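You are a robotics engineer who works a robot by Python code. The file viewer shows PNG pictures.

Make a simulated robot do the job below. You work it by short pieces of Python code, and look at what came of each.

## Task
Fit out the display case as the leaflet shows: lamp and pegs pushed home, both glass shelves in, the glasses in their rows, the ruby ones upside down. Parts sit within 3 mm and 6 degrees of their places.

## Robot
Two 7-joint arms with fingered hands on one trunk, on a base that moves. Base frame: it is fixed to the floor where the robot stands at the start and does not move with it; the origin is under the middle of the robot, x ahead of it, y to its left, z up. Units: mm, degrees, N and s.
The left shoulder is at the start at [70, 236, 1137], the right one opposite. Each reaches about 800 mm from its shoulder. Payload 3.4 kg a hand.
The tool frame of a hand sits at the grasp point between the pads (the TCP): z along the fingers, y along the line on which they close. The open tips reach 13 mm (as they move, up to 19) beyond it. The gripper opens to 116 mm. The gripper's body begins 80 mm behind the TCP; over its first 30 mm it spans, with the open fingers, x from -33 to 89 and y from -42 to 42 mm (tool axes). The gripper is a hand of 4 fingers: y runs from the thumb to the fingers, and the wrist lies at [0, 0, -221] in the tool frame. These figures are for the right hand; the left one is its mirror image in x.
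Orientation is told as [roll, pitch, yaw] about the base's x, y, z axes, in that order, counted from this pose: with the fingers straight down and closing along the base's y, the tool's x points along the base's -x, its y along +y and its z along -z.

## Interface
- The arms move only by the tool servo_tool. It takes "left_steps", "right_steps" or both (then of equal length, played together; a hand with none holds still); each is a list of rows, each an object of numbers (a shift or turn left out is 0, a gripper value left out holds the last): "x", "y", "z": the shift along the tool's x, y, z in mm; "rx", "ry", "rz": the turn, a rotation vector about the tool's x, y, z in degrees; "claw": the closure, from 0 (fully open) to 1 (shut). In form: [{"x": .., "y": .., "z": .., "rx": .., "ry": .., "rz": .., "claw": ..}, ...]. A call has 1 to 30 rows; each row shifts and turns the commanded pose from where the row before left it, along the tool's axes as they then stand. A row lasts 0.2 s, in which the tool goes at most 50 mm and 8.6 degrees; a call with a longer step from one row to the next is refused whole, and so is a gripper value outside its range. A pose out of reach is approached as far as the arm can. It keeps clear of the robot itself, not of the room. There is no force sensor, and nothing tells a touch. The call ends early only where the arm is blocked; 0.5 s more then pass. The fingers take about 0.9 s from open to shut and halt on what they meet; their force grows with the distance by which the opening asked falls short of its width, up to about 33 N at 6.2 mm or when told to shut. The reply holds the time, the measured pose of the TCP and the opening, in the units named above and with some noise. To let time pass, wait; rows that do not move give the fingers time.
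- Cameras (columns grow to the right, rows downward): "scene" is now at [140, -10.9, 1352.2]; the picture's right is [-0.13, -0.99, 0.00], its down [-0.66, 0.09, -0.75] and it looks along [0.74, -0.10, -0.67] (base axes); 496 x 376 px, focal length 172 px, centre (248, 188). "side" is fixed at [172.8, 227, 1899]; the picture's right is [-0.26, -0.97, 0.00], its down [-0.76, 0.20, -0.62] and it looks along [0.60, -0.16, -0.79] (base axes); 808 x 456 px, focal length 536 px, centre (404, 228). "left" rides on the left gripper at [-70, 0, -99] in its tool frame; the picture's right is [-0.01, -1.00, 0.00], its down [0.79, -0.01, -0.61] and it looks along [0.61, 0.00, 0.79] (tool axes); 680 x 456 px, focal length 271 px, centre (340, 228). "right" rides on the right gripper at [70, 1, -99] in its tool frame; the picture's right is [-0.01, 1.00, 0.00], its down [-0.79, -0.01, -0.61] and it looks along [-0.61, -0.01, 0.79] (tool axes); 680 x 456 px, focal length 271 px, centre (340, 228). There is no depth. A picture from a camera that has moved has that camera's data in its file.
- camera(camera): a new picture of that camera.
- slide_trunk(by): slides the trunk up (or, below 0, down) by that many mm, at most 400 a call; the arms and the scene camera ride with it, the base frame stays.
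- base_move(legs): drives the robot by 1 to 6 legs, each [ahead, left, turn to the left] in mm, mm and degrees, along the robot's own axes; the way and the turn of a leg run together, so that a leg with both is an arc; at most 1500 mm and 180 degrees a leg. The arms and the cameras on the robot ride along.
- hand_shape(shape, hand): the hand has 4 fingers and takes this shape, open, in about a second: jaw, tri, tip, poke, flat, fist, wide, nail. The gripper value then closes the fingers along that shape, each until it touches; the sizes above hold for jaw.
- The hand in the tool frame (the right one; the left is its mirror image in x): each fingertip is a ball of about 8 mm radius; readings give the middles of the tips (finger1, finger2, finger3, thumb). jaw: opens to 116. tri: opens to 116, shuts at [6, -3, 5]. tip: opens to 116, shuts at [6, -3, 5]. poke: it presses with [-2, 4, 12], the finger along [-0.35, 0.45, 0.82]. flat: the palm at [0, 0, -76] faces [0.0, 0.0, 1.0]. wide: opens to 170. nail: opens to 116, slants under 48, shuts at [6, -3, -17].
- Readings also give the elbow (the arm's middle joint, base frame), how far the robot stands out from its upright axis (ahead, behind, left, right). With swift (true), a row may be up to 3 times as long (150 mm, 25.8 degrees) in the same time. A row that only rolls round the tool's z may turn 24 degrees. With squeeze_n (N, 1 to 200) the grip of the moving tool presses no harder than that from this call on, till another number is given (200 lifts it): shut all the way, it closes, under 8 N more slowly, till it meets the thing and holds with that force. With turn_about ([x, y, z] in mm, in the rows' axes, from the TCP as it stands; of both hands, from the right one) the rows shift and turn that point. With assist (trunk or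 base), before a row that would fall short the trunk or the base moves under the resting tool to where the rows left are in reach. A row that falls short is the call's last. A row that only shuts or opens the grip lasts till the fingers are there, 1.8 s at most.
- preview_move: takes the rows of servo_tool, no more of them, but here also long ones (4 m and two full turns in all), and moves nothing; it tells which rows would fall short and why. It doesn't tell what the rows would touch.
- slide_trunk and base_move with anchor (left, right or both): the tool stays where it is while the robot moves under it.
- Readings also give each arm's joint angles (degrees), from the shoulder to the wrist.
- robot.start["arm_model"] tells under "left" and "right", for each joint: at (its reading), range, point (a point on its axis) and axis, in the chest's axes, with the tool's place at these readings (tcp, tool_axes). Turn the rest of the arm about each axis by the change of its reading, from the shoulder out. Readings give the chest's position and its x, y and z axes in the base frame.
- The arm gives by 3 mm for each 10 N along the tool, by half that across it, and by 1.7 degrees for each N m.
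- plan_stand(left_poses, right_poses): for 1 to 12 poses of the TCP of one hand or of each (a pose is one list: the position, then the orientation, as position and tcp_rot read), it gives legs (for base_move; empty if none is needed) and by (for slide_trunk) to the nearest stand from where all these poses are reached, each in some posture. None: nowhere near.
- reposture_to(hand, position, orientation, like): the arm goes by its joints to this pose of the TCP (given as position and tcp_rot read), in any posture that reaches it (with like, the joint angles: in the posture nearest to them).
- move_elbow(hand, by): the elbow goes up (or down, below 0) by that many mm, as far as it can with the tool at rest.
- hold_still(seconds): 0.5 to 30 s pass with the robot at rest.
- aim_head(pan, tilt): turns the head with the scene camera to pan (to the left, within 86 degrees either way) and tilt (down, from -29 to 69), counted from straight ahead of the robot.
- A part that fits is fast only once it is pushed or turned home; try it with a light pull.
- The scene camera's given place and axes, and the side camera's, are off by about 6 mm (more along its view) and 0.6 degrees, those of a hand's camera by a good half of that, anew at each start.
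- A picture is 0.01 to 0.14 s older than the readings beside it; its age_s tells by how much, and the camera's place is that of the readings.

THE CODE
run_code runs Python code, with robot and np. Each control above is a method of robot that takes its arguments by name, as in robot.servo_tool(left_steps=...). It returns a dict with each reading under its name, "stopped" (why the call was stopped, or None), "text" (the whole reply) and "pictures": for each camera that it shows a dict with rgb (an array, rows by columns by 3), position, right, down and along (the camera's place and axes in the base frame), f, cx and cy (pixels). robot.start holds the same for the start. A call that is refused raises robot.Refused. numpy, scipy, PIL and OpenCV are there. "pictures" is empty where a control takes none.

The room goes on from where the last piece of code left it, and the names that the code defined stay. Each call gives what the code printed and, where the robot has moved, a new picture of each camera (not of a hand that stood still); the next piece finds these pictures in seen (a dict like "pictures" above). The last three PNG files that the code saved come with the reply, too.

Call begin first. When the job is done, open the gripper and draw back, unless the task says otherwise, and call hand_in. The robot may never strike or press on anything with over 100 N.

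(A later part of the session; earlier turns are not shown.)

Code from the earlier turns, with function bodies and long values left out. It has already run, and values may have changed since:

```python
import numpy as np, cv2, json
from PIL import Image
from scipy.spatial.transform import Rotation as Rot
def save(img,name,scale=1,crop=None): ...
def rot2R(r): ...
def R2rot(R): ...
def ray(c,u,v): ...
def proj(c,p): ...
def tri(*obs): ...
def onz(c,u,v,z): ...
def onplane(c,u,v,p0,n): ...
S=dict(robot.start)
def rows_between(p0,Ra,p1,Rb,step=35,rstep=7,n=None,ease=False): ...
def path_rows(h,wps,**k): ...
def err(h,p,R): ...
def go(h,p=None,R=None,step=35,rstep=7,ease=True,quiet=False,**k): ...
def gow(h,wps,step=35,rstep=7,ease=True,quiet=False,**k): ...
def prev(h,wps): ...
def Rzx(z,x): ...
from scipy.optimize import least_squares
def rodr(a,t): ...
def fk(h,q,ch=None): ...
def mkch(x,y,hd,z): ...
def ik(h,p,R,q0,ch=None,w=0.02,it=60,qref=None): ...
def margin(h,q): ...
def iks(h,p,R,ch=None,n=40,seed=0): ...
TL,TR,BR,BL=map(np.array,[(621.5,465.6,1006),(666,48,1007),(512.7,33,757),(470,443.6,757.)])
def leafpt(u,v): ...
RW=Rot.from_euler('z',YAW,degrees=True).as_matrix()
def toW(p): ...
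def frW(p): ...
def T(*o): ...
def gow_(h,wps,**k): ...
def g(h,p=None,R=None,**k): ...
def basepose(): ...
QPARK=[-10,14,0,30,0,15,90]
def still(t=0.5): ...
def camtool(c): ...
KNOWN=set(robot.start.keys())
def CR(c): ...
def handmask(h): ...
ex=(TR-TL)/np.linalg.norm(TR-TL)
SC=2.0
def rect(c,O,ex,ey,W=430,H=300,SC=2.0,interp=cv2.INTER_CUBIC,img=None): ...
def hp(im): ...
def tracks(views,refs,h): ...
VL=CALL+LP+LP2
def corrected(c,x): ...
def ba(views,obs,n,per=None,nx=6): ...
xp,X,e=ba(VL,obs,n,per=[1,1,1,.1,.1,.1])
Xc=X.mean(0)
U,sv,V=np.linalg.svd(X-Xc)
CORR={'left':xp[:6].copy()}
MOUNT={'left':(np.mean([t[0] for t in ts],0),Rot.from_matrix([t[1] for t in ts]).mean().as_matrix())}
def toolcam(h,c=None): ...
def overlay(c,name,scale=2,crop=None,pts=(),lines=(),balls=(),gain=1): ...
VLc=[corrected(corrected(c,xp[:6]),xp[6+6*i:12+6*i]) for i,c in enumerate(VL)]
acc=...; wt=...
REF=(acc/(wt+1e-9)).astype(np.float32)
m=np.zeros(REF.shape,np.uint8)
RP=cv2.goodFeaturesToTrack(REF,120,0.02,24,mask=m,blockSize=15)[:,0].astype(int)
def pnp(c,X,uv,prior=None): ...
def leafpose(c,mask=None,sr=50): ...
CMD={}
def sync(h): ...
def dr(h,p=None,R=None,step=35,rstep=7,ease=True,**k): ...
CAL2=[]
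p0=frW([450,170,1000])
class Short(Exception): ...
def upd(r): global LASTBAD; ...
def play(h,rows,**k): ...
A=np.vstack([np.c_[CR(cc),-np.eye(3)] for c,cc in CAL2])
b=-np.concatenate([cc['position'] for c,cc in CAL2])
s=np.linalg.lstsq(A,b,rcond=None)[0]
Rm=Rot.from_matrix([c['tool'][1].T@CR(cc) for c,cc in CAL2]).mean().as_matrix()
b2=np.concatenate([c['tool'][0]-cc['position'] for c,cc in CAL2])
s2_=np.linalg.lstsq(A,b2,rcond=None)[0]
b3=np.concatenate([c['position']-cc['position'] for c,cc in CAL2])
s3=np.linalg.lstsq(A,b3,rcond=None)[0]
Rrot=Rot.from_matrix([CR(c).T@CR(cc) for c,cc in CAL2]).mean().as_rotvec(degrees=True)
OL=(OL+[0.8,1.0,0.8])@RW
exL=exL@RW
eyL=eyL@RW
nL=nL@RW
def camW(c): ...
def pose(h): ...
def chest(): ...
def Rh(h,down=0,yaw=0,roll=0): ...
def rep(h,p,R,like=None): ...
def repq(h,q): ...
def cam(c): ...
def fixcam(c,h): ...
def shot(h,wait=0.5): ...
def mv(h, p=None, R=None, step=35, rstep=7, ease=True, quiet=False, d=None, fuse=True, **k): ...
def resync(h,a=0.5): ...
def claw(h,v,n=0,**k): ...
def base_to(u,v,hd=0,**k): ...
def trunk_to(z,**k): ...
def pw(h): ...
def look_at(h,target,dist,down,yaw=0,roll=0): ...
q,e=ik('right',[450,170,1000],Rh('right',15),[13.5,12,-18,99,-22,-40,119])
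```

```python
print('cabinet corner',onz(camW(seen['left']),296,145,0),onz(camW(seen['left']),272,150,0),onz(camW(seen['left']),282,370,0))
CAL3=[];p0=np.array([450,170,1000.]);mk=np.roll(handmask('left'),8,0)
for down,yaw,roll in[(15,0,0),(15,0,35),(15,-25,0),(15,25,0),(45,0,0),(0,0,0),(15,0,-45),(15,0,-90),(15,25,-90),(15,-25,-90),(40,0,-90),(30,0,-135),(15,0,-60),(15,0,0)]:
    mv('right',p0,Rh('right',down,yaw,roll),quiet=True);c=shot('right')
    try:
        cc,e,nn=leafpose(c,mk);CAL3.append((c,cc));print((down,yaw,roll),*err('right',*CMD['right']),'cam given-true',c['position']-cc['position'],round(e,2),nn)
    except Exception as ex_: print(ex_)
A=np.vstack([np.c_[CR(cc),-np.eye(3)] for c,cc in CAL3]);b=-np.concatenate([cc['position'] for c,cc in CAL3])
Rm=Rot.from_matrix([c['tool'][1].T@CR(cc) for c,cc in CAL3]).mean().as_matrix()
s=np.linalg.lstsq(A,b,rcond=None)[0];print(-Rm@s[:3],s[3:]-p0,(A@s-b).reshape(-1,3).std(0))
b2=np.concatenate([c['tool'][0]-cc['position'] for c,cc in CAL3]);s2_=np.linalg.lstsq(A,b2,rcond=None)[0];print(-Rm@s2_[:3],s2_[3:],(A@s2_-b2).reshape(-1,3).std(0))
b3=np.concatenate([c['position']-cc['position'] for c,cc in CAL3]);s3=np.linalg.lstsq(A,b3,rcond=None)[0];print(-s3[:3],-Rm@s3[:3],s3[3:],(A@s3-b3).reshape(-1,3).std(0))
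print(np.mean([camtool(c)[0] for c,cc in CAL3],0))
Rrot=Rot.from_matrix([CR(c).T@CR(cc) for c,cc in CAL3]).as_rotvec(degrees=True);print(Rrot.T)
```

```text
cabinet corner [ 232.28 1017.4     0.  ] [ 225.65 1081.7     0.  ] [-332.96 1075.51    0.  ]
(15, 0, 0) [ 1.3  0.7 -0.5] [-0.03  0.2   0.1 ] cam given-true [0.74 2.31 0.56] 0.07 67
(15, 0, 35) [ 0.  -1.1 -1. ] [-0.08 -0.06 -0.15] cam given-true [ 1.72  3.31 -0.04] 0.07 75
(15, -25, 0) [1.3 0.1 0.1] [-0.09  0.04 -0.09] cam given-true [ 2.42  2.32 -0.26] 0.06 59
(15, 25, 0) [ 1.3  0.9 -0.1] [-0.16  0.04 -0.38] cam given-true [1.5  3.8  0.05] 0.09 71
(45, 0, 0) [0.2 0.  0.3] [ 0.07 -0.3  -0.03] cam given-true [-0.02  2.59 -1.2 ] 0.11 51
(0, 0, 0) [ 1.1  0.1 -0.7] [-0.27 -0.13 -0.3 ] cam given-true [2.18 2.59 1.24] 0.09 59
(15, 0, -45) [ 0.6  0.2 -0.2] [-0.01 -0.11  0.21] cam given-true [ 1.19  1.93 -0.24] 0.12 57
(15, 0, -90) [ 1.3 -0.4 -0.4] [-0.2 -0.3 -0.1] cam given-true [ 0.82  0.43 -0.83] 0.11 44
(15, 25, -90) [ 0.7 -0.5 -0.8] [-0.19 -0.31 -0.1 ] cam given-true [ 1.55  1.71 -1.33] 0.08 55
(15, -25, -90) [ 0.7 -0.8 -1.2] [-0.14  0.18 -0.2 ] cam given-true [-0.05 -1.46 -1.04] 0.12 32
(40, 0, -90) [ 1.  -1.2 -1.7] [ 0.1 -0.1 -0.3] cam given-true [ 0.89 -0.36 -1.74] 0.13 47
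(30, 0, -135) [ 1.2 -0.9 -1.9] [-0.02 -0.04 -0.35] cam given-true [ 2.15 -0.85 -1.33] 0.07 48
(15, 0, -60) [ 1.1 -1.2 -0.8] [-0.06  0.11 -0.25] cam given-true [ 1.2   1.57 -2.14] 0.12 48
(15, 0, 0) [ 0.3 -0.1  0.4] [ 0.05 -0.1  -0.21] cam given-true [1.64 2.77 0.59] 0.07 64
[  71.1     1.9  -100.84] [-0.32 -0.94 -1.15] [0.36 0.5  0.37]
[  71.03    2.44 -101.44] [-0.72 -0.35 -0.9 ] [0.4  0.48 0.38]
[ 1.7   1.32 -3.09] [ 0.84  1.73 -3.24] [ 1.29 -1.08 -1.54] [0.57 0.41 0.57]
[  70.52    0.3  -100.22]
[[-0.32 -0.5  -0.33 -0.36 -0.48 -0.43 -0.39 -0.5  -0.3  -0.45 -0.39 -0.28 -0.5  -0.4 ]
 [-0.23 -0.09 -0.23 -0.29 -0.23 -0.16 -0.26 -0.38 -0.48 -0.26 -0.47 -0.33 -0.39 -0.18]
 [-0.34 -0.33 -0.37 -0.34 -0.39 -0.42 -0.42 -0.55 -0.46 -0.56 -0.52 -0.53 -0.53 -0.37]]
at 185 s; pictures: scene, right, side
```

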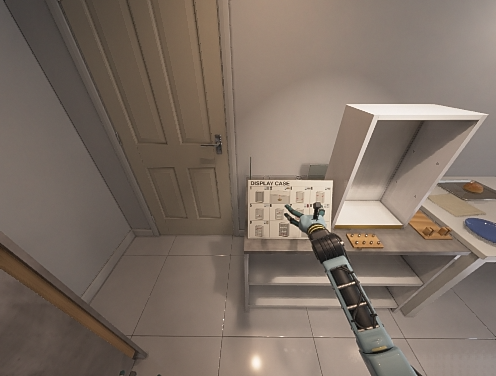

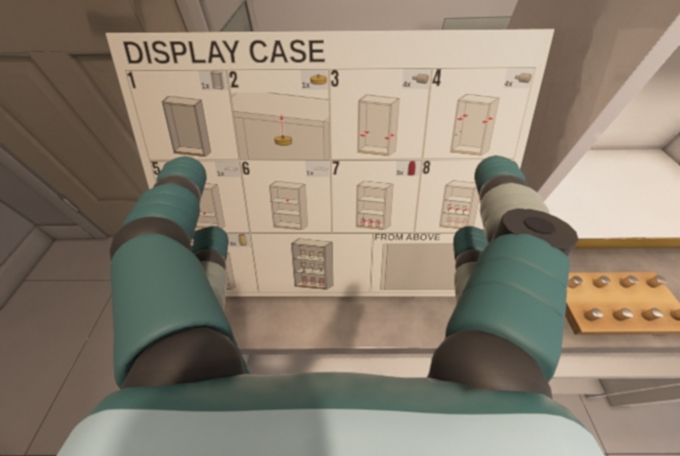

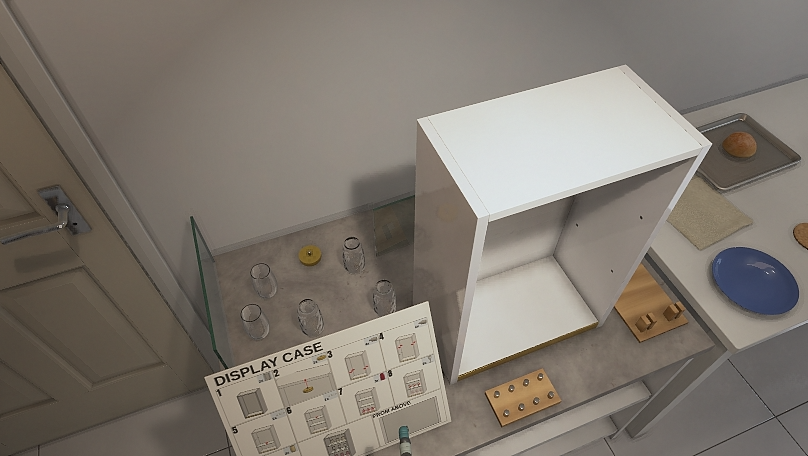

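```python
CORR['right']=np.r_[1.8,1.0,-2.2,Rrot.mean(0)];MOUNT['right']=(np.array([71.1,2.1,-101.4]),Rm)
def shape(h,s):
    upd(robot.hand_shape(shape=s,hand=h));print(h,s,'open',S[h+'_opening'],S[h+'_fingertips'])
def mosaic(ims,name,cols=2):
    ims=[i['rgb'] if isinstance(i,dict) else i for i in ims]
    H=max(i.shape[0] for i in ims);Wd=max(i.shape[1] for i in ims);rows=-(-len(ims)//cols)
    M=np.zeros((H*rows,Wd*cols,3),np.uint8)
    for k,i in enumerate(ims): M[(k//cols)*H:(k//cols)*H+i.shape[0],(k%cols)*Wd:(k%cols)*Wd+i.shape[1]]=i
    Image.fromarray(M).save(name)
mv('right',[420,170,1050],Rh('right',15))
ims=[]
for s in('tip','tri','nail'):
    shape('right',s)
    for v in(0.5,0.88):
        claw('right',v);ims.append(shot('right'))
mosaic(ims,'a.png')
```

```text
right -> [ 420.  170. 1050.] err [ 0.2 -0.5 -1.2] [ 0.   0.1 -0.2] q [  9  14 -12 115  -8 -49 113] open 116.2
right tip open 116.2 [[19.2, 66.1, 5.1], [-19.2, 66.3, 4.8], [-19.1, -65.8, 5.1], [19.0, -66.4, 4.2]]
right opening 56.8 [[18.7, 36.2, 4.7], [-19.5, 36.5, 5.7], [-19.2, -36.0, 5.0], [18.6, -37.5, 4.5]]
right opening 12.5 [[19.0, 13.9, 4.7], [-18.6, 14.8, 4.9], [-18.9, -14.3, 5.0], [19.5, -15.0, 4.8]]
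right tri open 113.7 [[19.4, 64.6, 5.3], [-19.2, 63.8, 4.7], [-18.9, -64.0, 4.3], [19.4, -64.8, 5.0]]
right opening 57.1 [[19.1, 35.9, 4.9], [-19.3, 36.0, 5.2], [-18.8, -37.4, 4.7], [18.7, -37.6, 4.9]]
right opening 13.2 [[19.4, 9.4, 2.6], [-19.1, 9.9, 3.0], [-18.4, -9.1, 2.5], [18.9, -12.7, 3.4]]
right nail open 114.4 [[19.2, 64.1, 5.0], [-19.0, 63.8, 4.7], [-18.6, -64.6, 4.7], [19.6, -65.0, 4.8]]
right opening 58.1 [[19.6, 34.4, -6.7], [-18.8, 33.5, -7.3], [-19.0, -34.6, -7.8], [19.1, -34.6, -7.8]]
right opening 12.6 [[18.8, 13.7, -18.2], [-18.6, 14.2, -18.3], [-18.7, -13.8, -18.0], [19.3, -13.8, -16.2]]
at 202 s; pictures: scene, right, side, a.png
```

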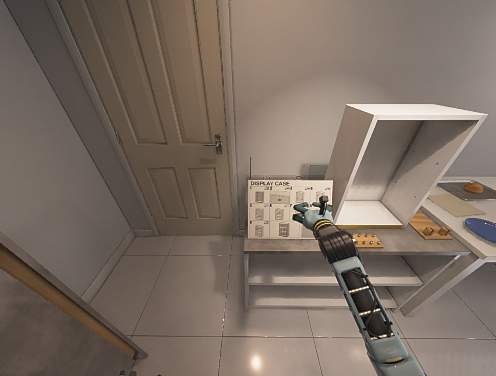

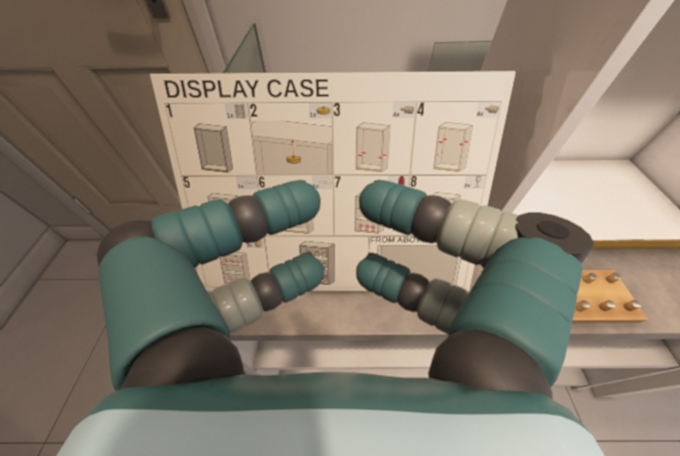

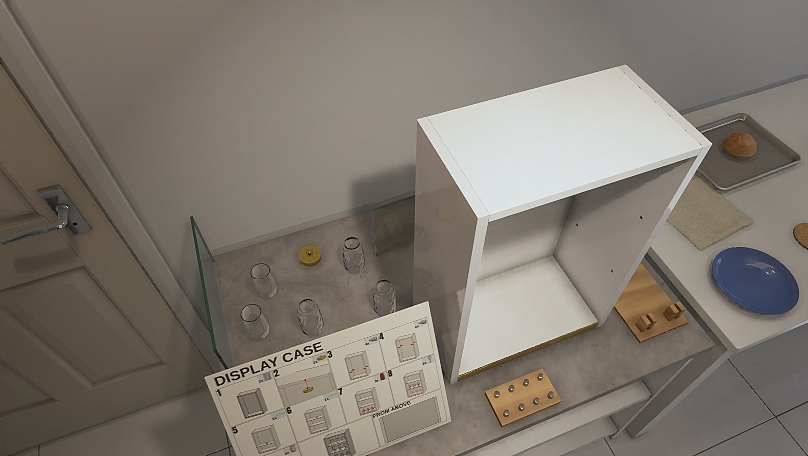

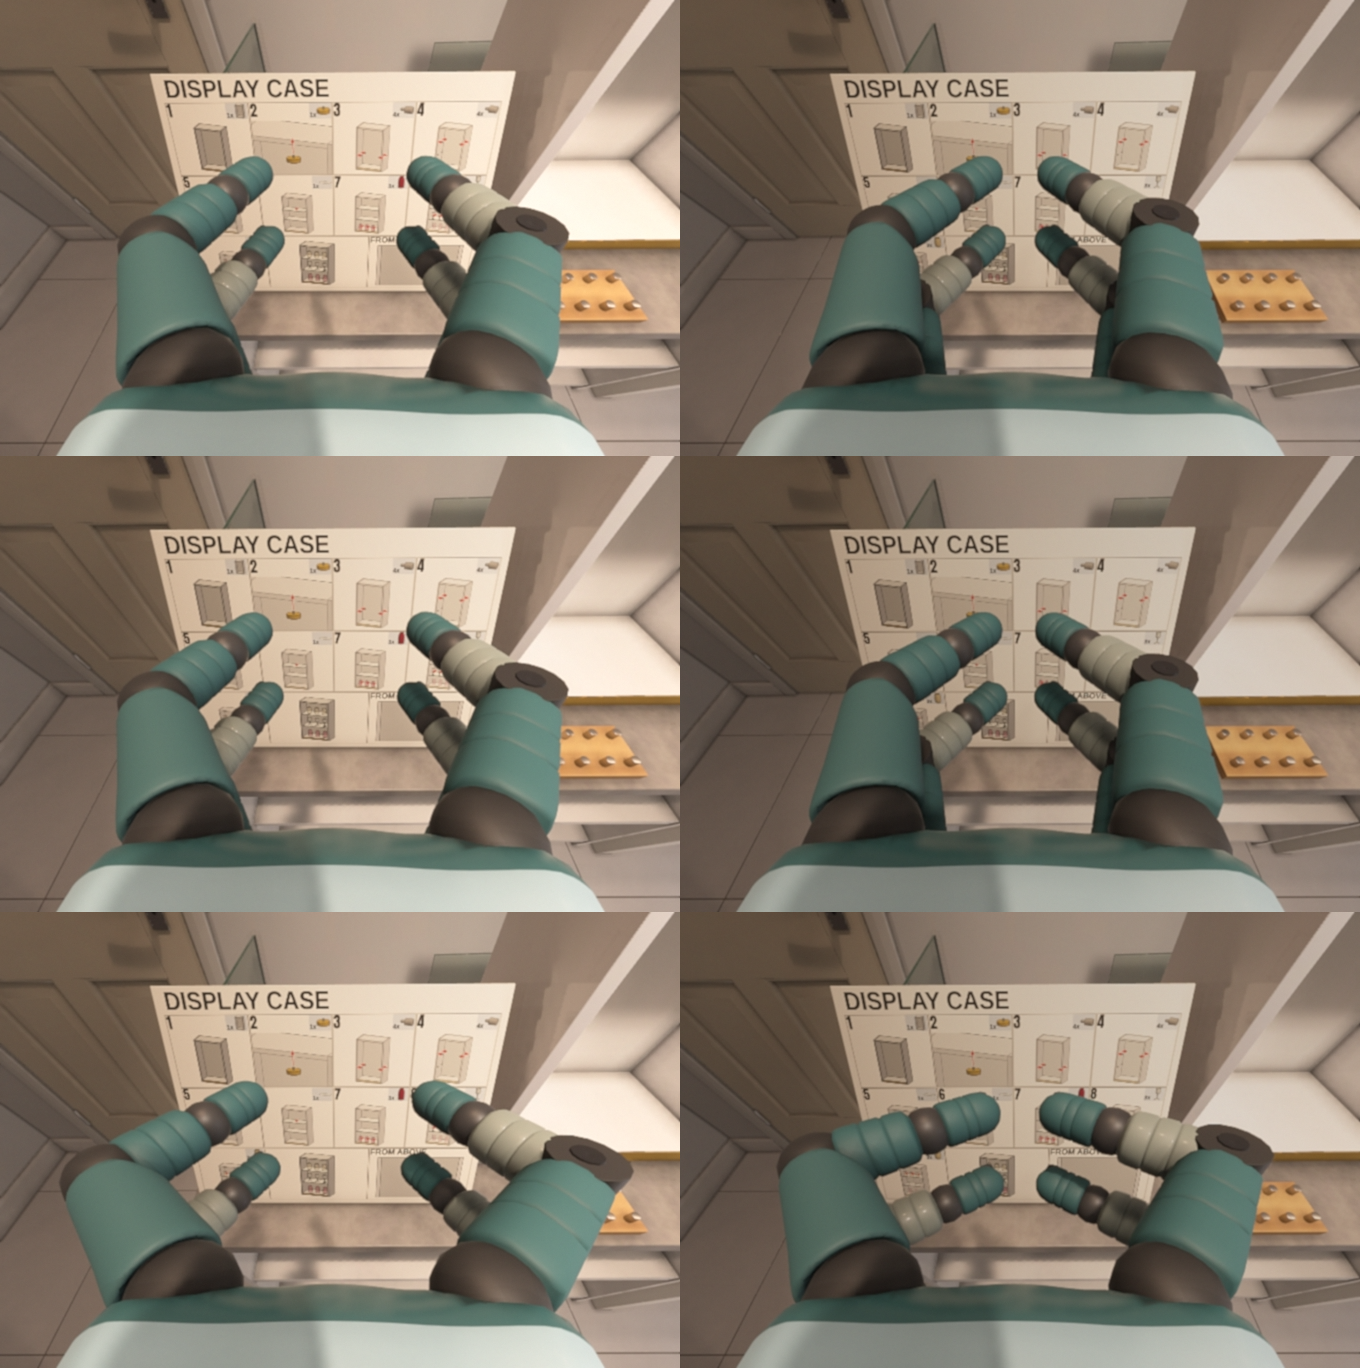

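```python
shape('right','jaw')
base_to(-200,0);trunk_to(1187);base_to(-120,0)
PB=[]
blk=np.array([505,-190,755.])
for dist,down,yaw in[(230,35,0),(190,10,0),(190,50,0),(190,30,30),(190,30,-30)]:
    p,R=look_at('right',blk,dist,down,yaw)
    mv('right',p,R);PB.append(shot('right'))
mosaic(PB[:4],'a.png')
```

```text
right jaw open 113.8 [[19.1, 64.5, 5.1], [-19.2, 64.5, 5.7], [-19.2, -63.9, 4.5], [18.8, -63.7, 4.8]]
base [-206.5   -6.5    0.4] stands out [642.0, 263.0, 488.0, 356.0]
chest [-201.19   -4.35 1186.4 ]
base [-116.5    0.2    0.5] stands out [642.0, 263.0, 487.0, 358.0]
right -> [ 478.73 -190.    861.66] err [-0.1 -0.5 -0.6] [ 0.11 -0.2  -0.04] q [  7  12 -16 105  -5 -56 113] open 116.1
right -> [ 462.99 -190.    811.05] err [ 0.7 -0.4  0.3] [-0.02  0.1   0.1 ] q [ -8  -6  -2  91 -38  -4 122] open 116.1
right -> [ 508.85 -190.    824.93] err [ 0.2  1.2 -0.2] [0.08 0.2  0.06] q [ 22  12 -19  88   5 -67 110] open 116.1
right -> [ 487.42 -200.15  822.03] err [-0.4 -0.3  0.3] [ 0.   0.  -0.1] q [ 12  35 -23  90  55 -30  68] open 116.1
right -> [ 487.42 -179.85  822.03] err [1.2 1.8 1.1] [-0.18 -0.01  0.34] q [ 11  -9 -17  84 -54 -59 150] open 116.1
at 222 s; pictures: scene, right, left, side, a.png
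```

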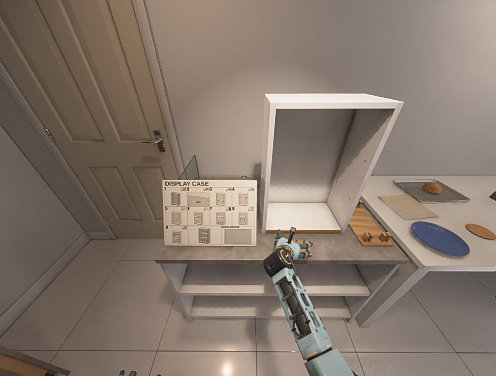

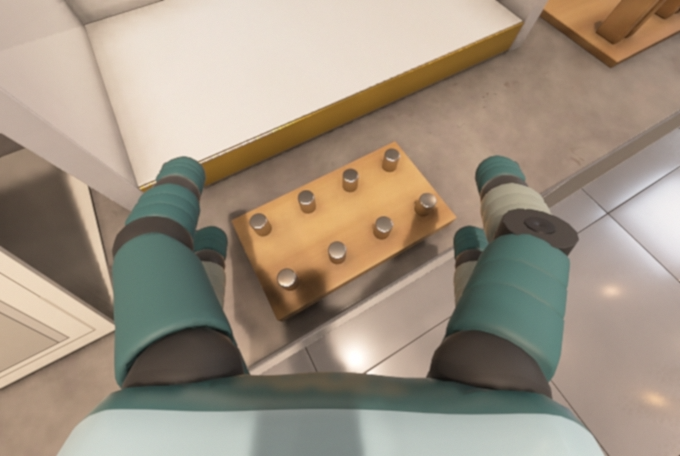

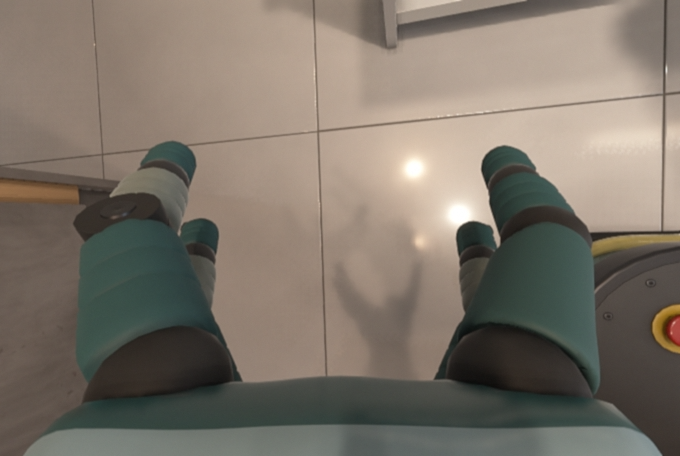

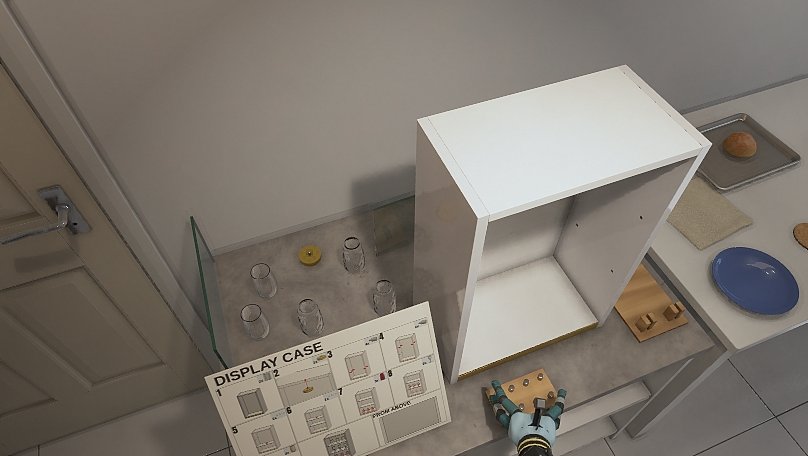

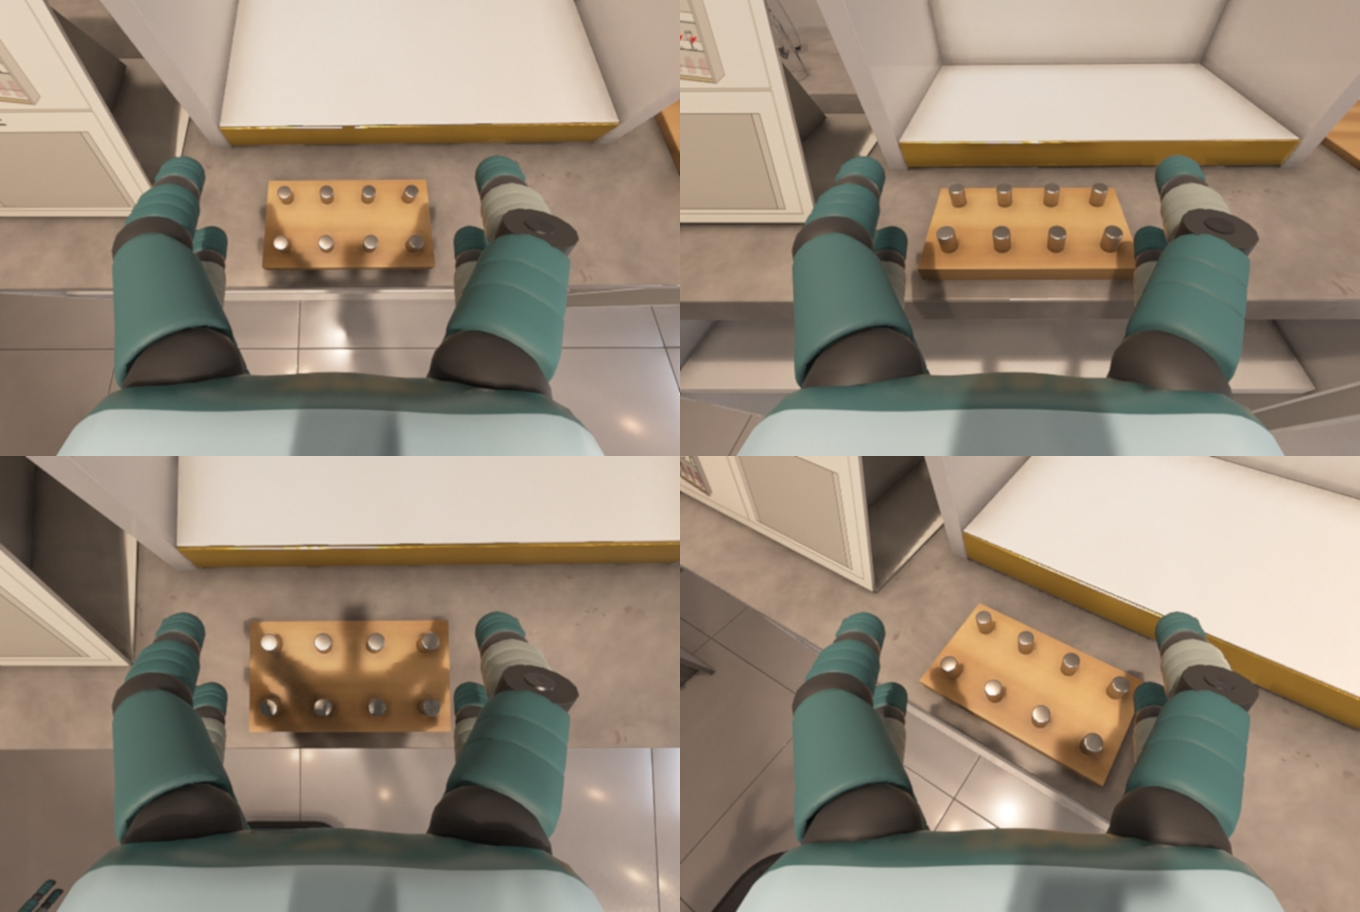

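```python
def overlay(c,name=None,scale=2,crop=None,pts=(),lines=(),balls=(),gain=1,grid=0):
    a=c['rgb'];x0,y0=(int(crop[0]),int(crop[1])) if crop is not None else (0,0)
    if crop is not None:
        a=np.pad(a,((300,300),(300,300),(0,0)))[y0+300:int(crop[3])+300,x0+300:int(crop[2])+300]
    hh,ww=a.shape[:2]
    a=cv2.resize(np.ascontiguousarray(a),None,fx=scale,fy=scale,interpolation=cv2.INTER_CUBIC)
    if gain!=1:
        lo,hi=np.percentile(a,[0.2,99.8]);a=np.clip((a.astype(float)-lo)/(hi-lo)*255,0,255).astype(np.uint8)
    def px(p):
        u=(proj(c,p)+0.5-[x0,y0])*scale-0.5;return tuple(int(v) for v in np.clip(np.round(u*8),-1e6,1e6))
    def front(p): return (np.array(p)-c['position'])@c['along']>5
    for p in pts:
        if front(p): cv2.circle(a,px(p),2*8,(255,0,0),1,cv2.LINE_AA,3)
    for L in lines:
        for p,q in zip(L[:-1],L[1:]):
            if front(p) and front(q): cv2.line(a,px(p),px(q),(0,255,0),1,cv2.LINE_AA,3)
    for p,r in balls:
        z=(np.array(p)-c['position']);z=z/np.linalg.norm(z);e1=np.cross(z,[0.3,0.5,0.8]);e1/=np.linalg.norm(e1);e2=np.cross(z,e1)
        L=[p+r*(np.cos(t)*e1+np.sin(t)*e2) for t in np.linspace(0,2*np.pi,30)]
        for p1,q in zip(L[:-1],L[1:]): cv2.line(a,px(p1),px(q),(255,255,0),1,cv2.LINE_AA,3)
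    if grid:
        for u in range(-(-x0//grid)*grid,x0+ww,grid):
            X=int((u-x0+0.5)*scale);cv2.line(a,(X,0),(X,8),(0,255,255),1);cv2.putText(a,str(u),(X+2,18),0,0.4,(0,255,255),1)
        for v in range(-(-y0//grid)*grid,y0+hh,grid):
            Y=int((v-y0+0.5)*scale);cv2.line(a,(0,Y),(8,Y),(0,255,255),1);cv2.putText(a,str(v),(10,Y+4),0,0.4,(0,255,255),1)
    if name: Image.fromarray(a).save(name)
    return a
def circ(p,r,ax=(0,0,1),n=33):
    z=np.array(ax,float);z/=np.linalg.norm(z);e1=np.cross(z,[0.3,0.5,0.8]);e1/=np.linalg.norm(e1);e2=np.cross(z,e1)
    return np.array([np.array(p)+r*(np.cos(t)*e1+np.sin(t)*e2) for t in np.linspace(0,2*np.pi,n)])
a,b,c,d,e=PB
print('blk FL',tri((a,268.5,180),(b,262,188),(c,250,165),(d,299,147)))
print('blk FR',tri((a,427,180),(b,434,187),(c,447,164),(e,395,142)))
print('blk NL',tri((a,263,268),(b,238,269),(c,250,276),(d,241,226),(e,279,320)))
print('blk NR',tri((a,434,268),(c,450,276),(d,421,329),(e,455,216)))
print('peg',tri((a,285,191),(b,276,189),(c,269,186),(e,258,220)))
print('peg',tri((a,280,242),(b,266,232),(c,269,251),(e,286,277)))
print('peg',tri((a,412,190),(b,420,188),(c,429,186),(e,391,154)))
print('peg',tri((a,417,242),(b,433,231),(c,431,251),(e,427,200)))
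print('brass bot L',tri((a,229,145),(b,227,166),(c,188,112),(d,287,103)))
print('brass top L',tri((a,220,127),(b,219,142),(c,177,90),(d,284,76)))
print('brass top R',tri((a,620,124),(b,620,140),(e,523,21)))
CS=[]
mv('right',[480,-240,900],Rh('right',10))
for p,R in[([520,-240,920],Rh('right',-10)),([560,-250,1000],Rh('right',-5,-35)),([560,-250,1000],Rh('right',-5,30))]:
    mv('right',p,R);CS.append(shot('right'))
mosaic(CS,'a.png')
```

```text
blk FL (array([ 550.5, -124.5,  756.2]), [[-0.1, 0.3], [-0.4, 0.1], [1.1, -0.1], [-0.2, -0.6]])
blk FR (array([ 550.7, -266.4,  755.9]), [[-2.3, -0.2], [-0.3, 1.1], [2.2, 0.4], [0.5, -1.4]])
blk NL (array([ 471.1, -125.6,  755.2]), [[-0.9, -0.4], [0.2, 1.0], [1.5, -0.1], [-1.8, -0.3], [0.4, -1.4]])
blk NR (array([ 471.9, -266.3,  755.8]), [[-0.7, -1.4], [0.5, -0.5], [-0.7, 0.6], [1.2, 0.9]])
peg (array([ 532.8, -142.1,  769.9]), [[-1.8, 0.6], [0.2, -0.0], [1.1, -0.4], [0.7, -0.7]])
peg (array([ 489.2, -142.2,  770.4]), [[-0.4, -0.3], [-1.1, 0.7], [0.4, 0.4], [0.6, -1.3]])
peg (array([ 533.1, -248.5,  770.3]), [[-1.9, 0.7], [-0.5, 0.1], [1.9, -1.1], [1.1, -0.4]])
peg (array([ 489.4, -248.8,  770.7]), [[-2.3, -0.8], [0.2, 1.2], [1.2, 0.4], [1.1, -1.0]])
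brass bot L (array([592.9, -79.2, 748.2]), [[-0.7, 0.5], [-1.8, 0.2], [7.8, 0.2], [-2.5, -3.1]])
brass top L (array([597.5, -79.8, 770.6]), [[-0.4, -0.3], [0.3, 0.4], [1.8, 0.2], [-1.1, -0.8]])
brass top R (array([ 598.5, -439.7,  771. ]), [[-1.5, -0.6], [0.8, 0.3], [0.8, -0.2]])
right -> [ 480. -240.  900.] err [ 1.6 -0.3 -0. ] [ 0.04  0.2  -0.1 ] q [ -3  22 -14 106 -27 -26 138] open 116.1
right -> [ 520. -240.  920.] err [0.2 0.3 0.1] [-0.02  0.1   0.1 ] q [  4 -10  12  86 -53  15 133] open 116.1
right -> [ 560. -250. 1000.] err [0.4 0.8 0.6] [-0.05  0.04  0.1 ] q [ 22  -7 -11  78  91  48 -11] open 116.1
right -> [ 560. -250. 1000.] err [ 1.3 -1.1  0.1] [-0.12 -0.07  0.19] q [ 22  38 -20  80 141 -21  -8] open 116.1
at 235 s; pictures: scene, right, side, a.png
```

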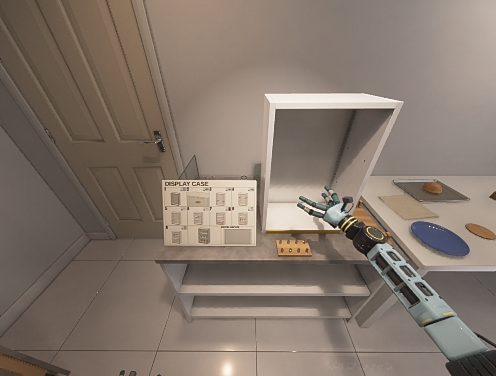

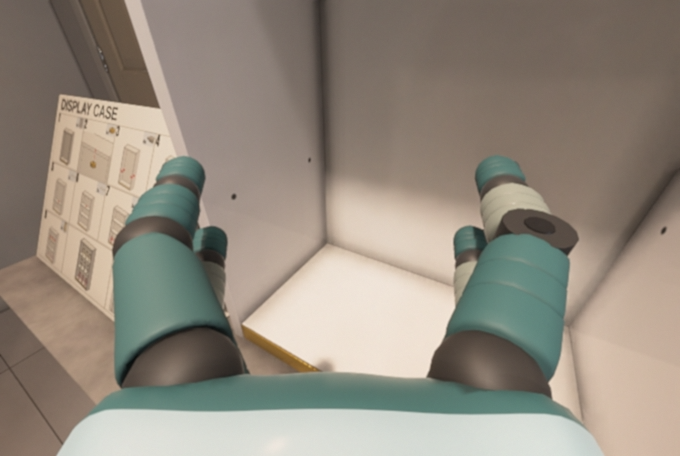

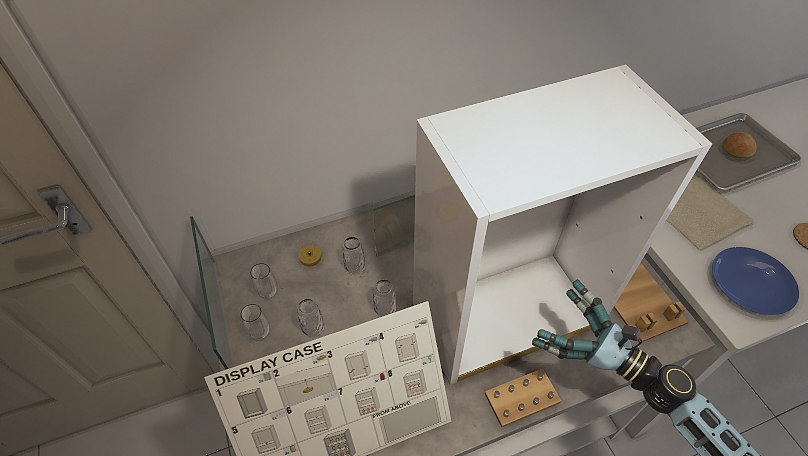

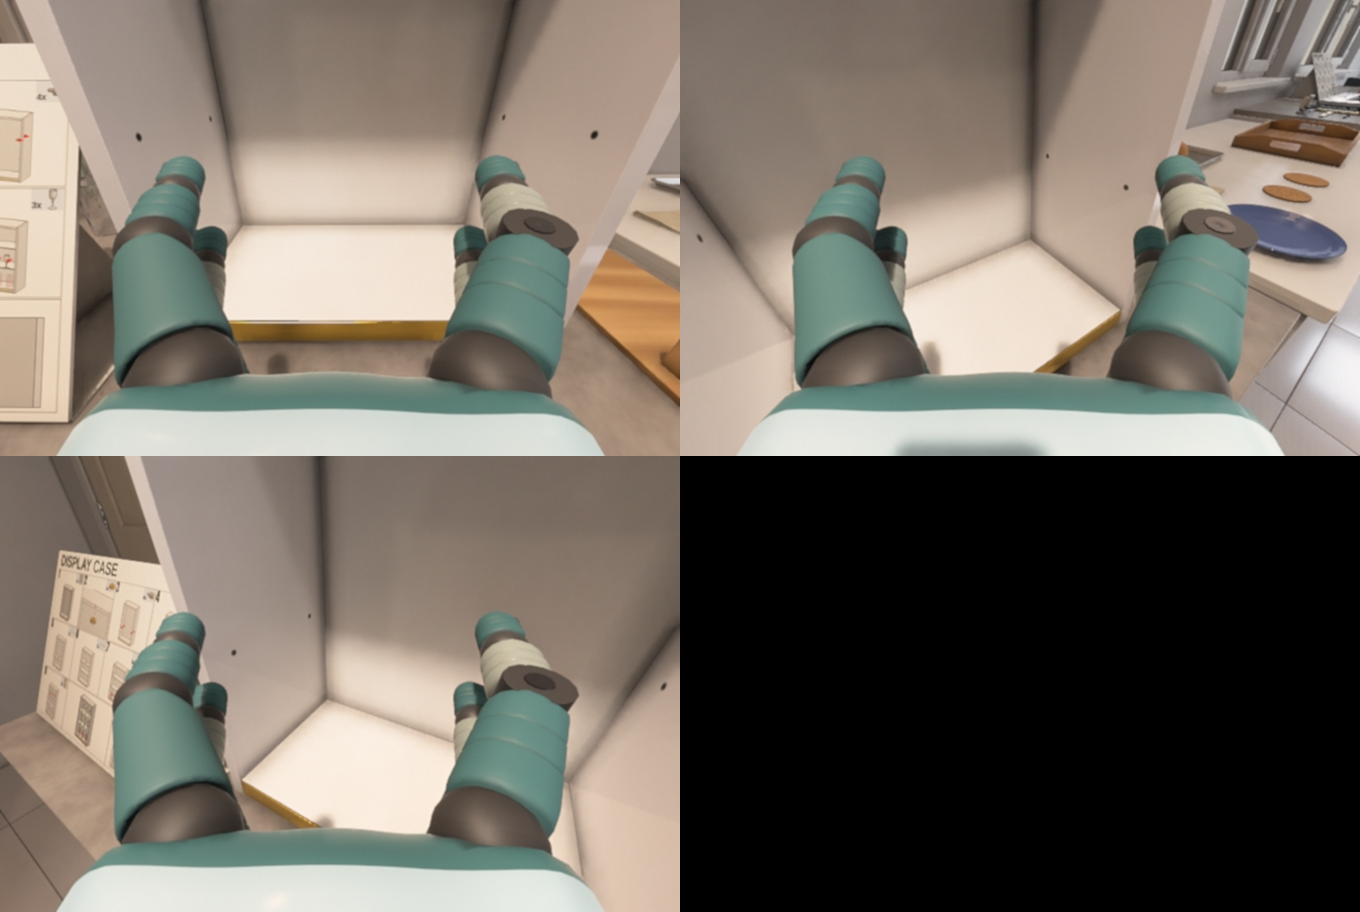

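```python
for p,R in[([560,-250,1150],Rh('right',-15,20)),([560,-250,1150],Rh('right',-15,-25)),([540,-250,1180],Rh('right',-50,0)),([560,-250,1160],Rh('right',-55,0,-80))]:
    mv('right',p,R);CS.append(shot('right'))
mosaic(CS[3:],'a.png')
```

```text
right -> [ 560. -250. 1150.] err [ 2.1  0.5 -1.3] [0.03 0.22 0.01] q [ 31  48 -27  98 140   4   4] open 116.1
right -> [ 560. -250. 1150.] err [ 0.8  0.  -0. ] [-0.1   0.27  0.27] q [ 39  27 -39  97 129  62 -16] open 116.1
right -> [ 540. -250. 1180.] err [ 0.7 -0.  -0.4] [-0.23 -0.    0.19] q [ 42  38 -49  81  76  56  53] open 116.1
right -> [ 560. -250. 1160.] err [ 1.7  0.  -0. ] [ 0.17  0.14 -0.01] q [ 44  28 -47  64  63  62 -15] open 116.1
at 247 s; pictures: scene, right, side, a.png
```

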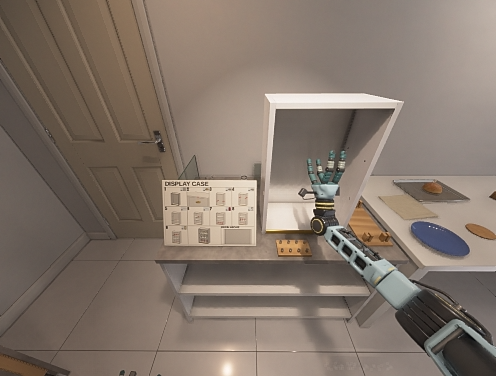

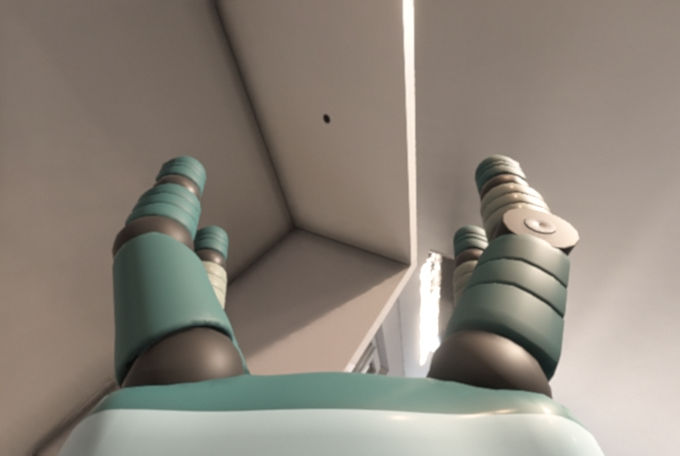

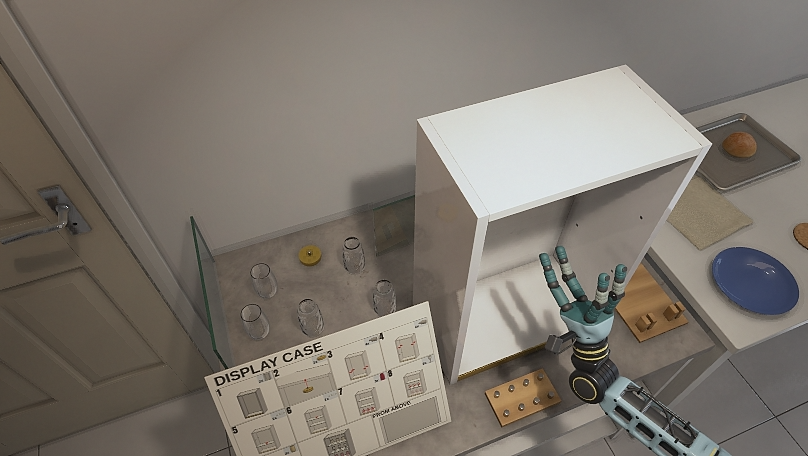

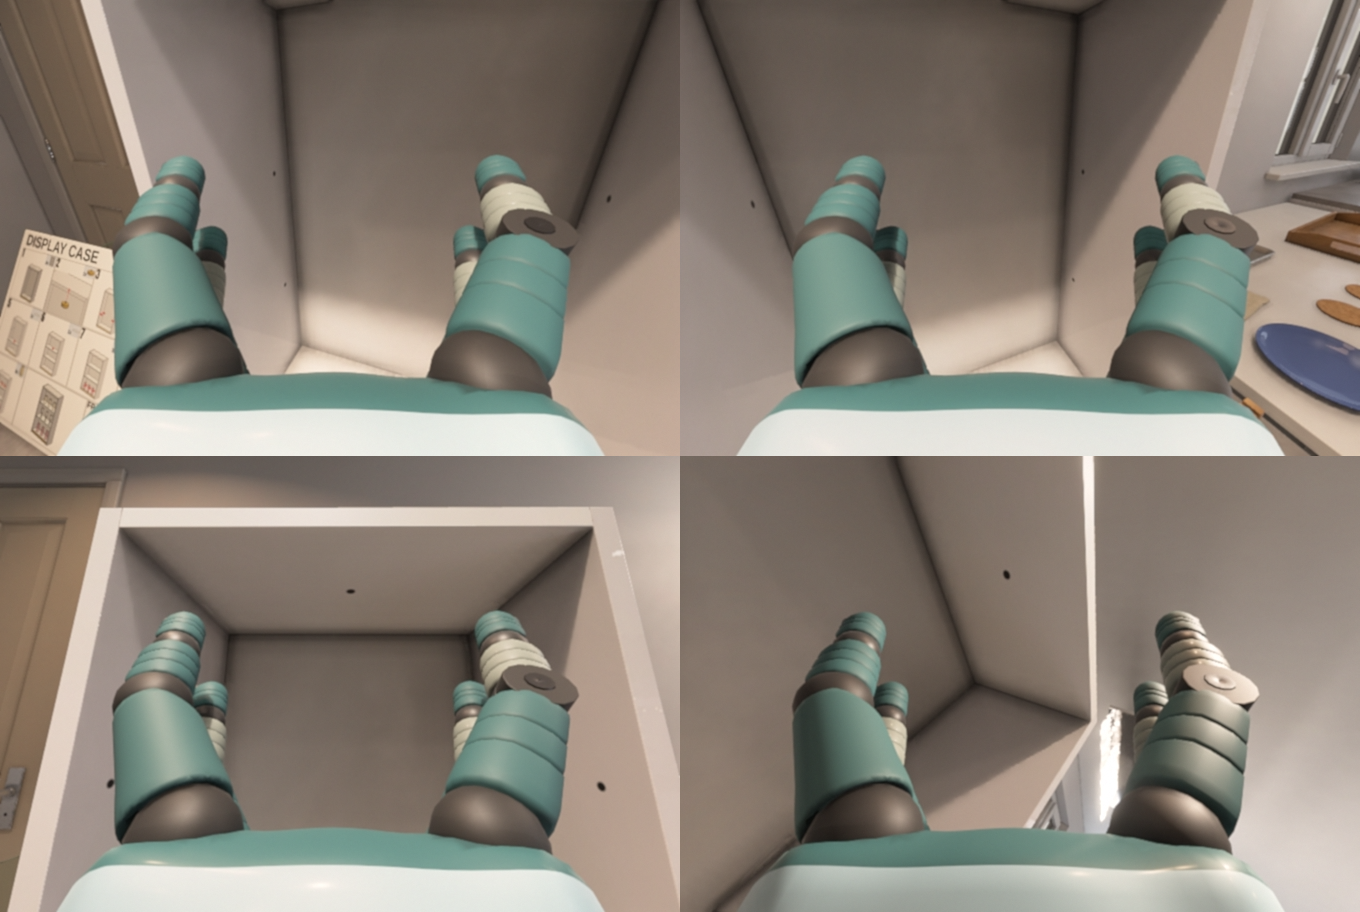

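```python
def gray(c): return cv2.cvtColor(c['rgb'],cv2.COLOR_RGB2GRAY).astype(np.float32)
def dot(c,u,v,sr=4,r=6):
    G=gray(c);u,v=int(round(u)),int(round(v));Gs=cv2.GaussianBlur(G,(0,0),1.0)
    w=Gs[v-sr:v+sr+1,u-sr:u+sr+1];j,i=np.unravel_index(w.argmin(),w.shape);u,v=u-sr+i,v-sr+j
    w=G[v-r:v+r+1,u-r:u+r+1];yy,xx=np.mgrid[-r:r+1,-r:r+1];ring=np.hypot(xx,yy)>r-0.8
    co=np.linalg.lstsq(np.c_[np.ones(ring.sum()),xx[ring],yy[ring]],w[ring],rcond=None)[0];bg=co[0]+co[1]*xx+co[2]*yy
    d=np.clip(1-w/bg,0,None);mx=d.max();area=d.sum()/mx;d=np.clip(d-0.25*mx,0,None)*(~ring)
    return np.array([u+(d*xx).sum()/d.sum(),v+(d*yy).sum()/d.sum()]),mx,area
OB=[(0,'LF1',138,137),(0,'LB1',210,119),(0,'RB1',504,117),(0,'RF1',594,134),
(1,'RB1',367,156),(1,'RF1',446,187),(1,'LB1',20,238),(2,'LF1',234,196),(2,'LB1',310,160),(2,'RB1',664,230),
(3,'LB2',274,173),(3,'LB1',285,284),(3,'RB2',609,199),(4,'LB2',73,204),(4,'RB2',403,172),(4,'RB1',393,280),
(5,'LAMP',351,135),(5,'LF2',110,328),(5,'RF2',602,331),(6,'LAMP',326,118)]
OBS=[(CS[i],n,dot(CS[i],u,v)[0]) for i,n,u,v in OB]
for n in sorted({o[1] for o in OBS}):
    o=[(c,*uv) for c,m,uv in OBS if m==n]
    if len(o)>1: print(n,tri(*o))
overlay(CS[5],'a.png',4,(80,30,280,200),grid=10)
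overlay(CS[5],'b.png',4,(440,30,640,200),grid=10)
overlay(CS[0],'c.png',2,grid=20)
```

```text
LAMP (array([ 687.2, -259.6, 1309.1]), [[0.1, 0.1], [0.1, -0.1]])
LB1 (array([767.8, -76.5, 937.2]), [[-0.9, -0.7], [0.6, 0.8], [-0.0, 0.4], [0.6, -0.3]])
LB2 (array([ 765.2,  -77.6, 1117.9]), [[0.0, -0.2], [0.1, 0.2]])
LF1 (array([633.3, -77.3, 937. ]), [[-0.8, -0.5], [0.5, 0.4]])
RB1 (array([ 770.7, -441.3,  937.1]), [[-0.5, -0.3], [0.0, 0.2], [-0.6, 0.8], [0.4, -0.4]])
RB2 (array([ 768.4, -438.9, 1117.6]), [[0.0, -0.2], [0.0, 0.1]])
RF1 (array([ 635.4, -443.4,  936.9]), [[-0.3, 0.2], [0.2, -0.1]])
at 247 s; pictures: a.png, b.png, c.png
```

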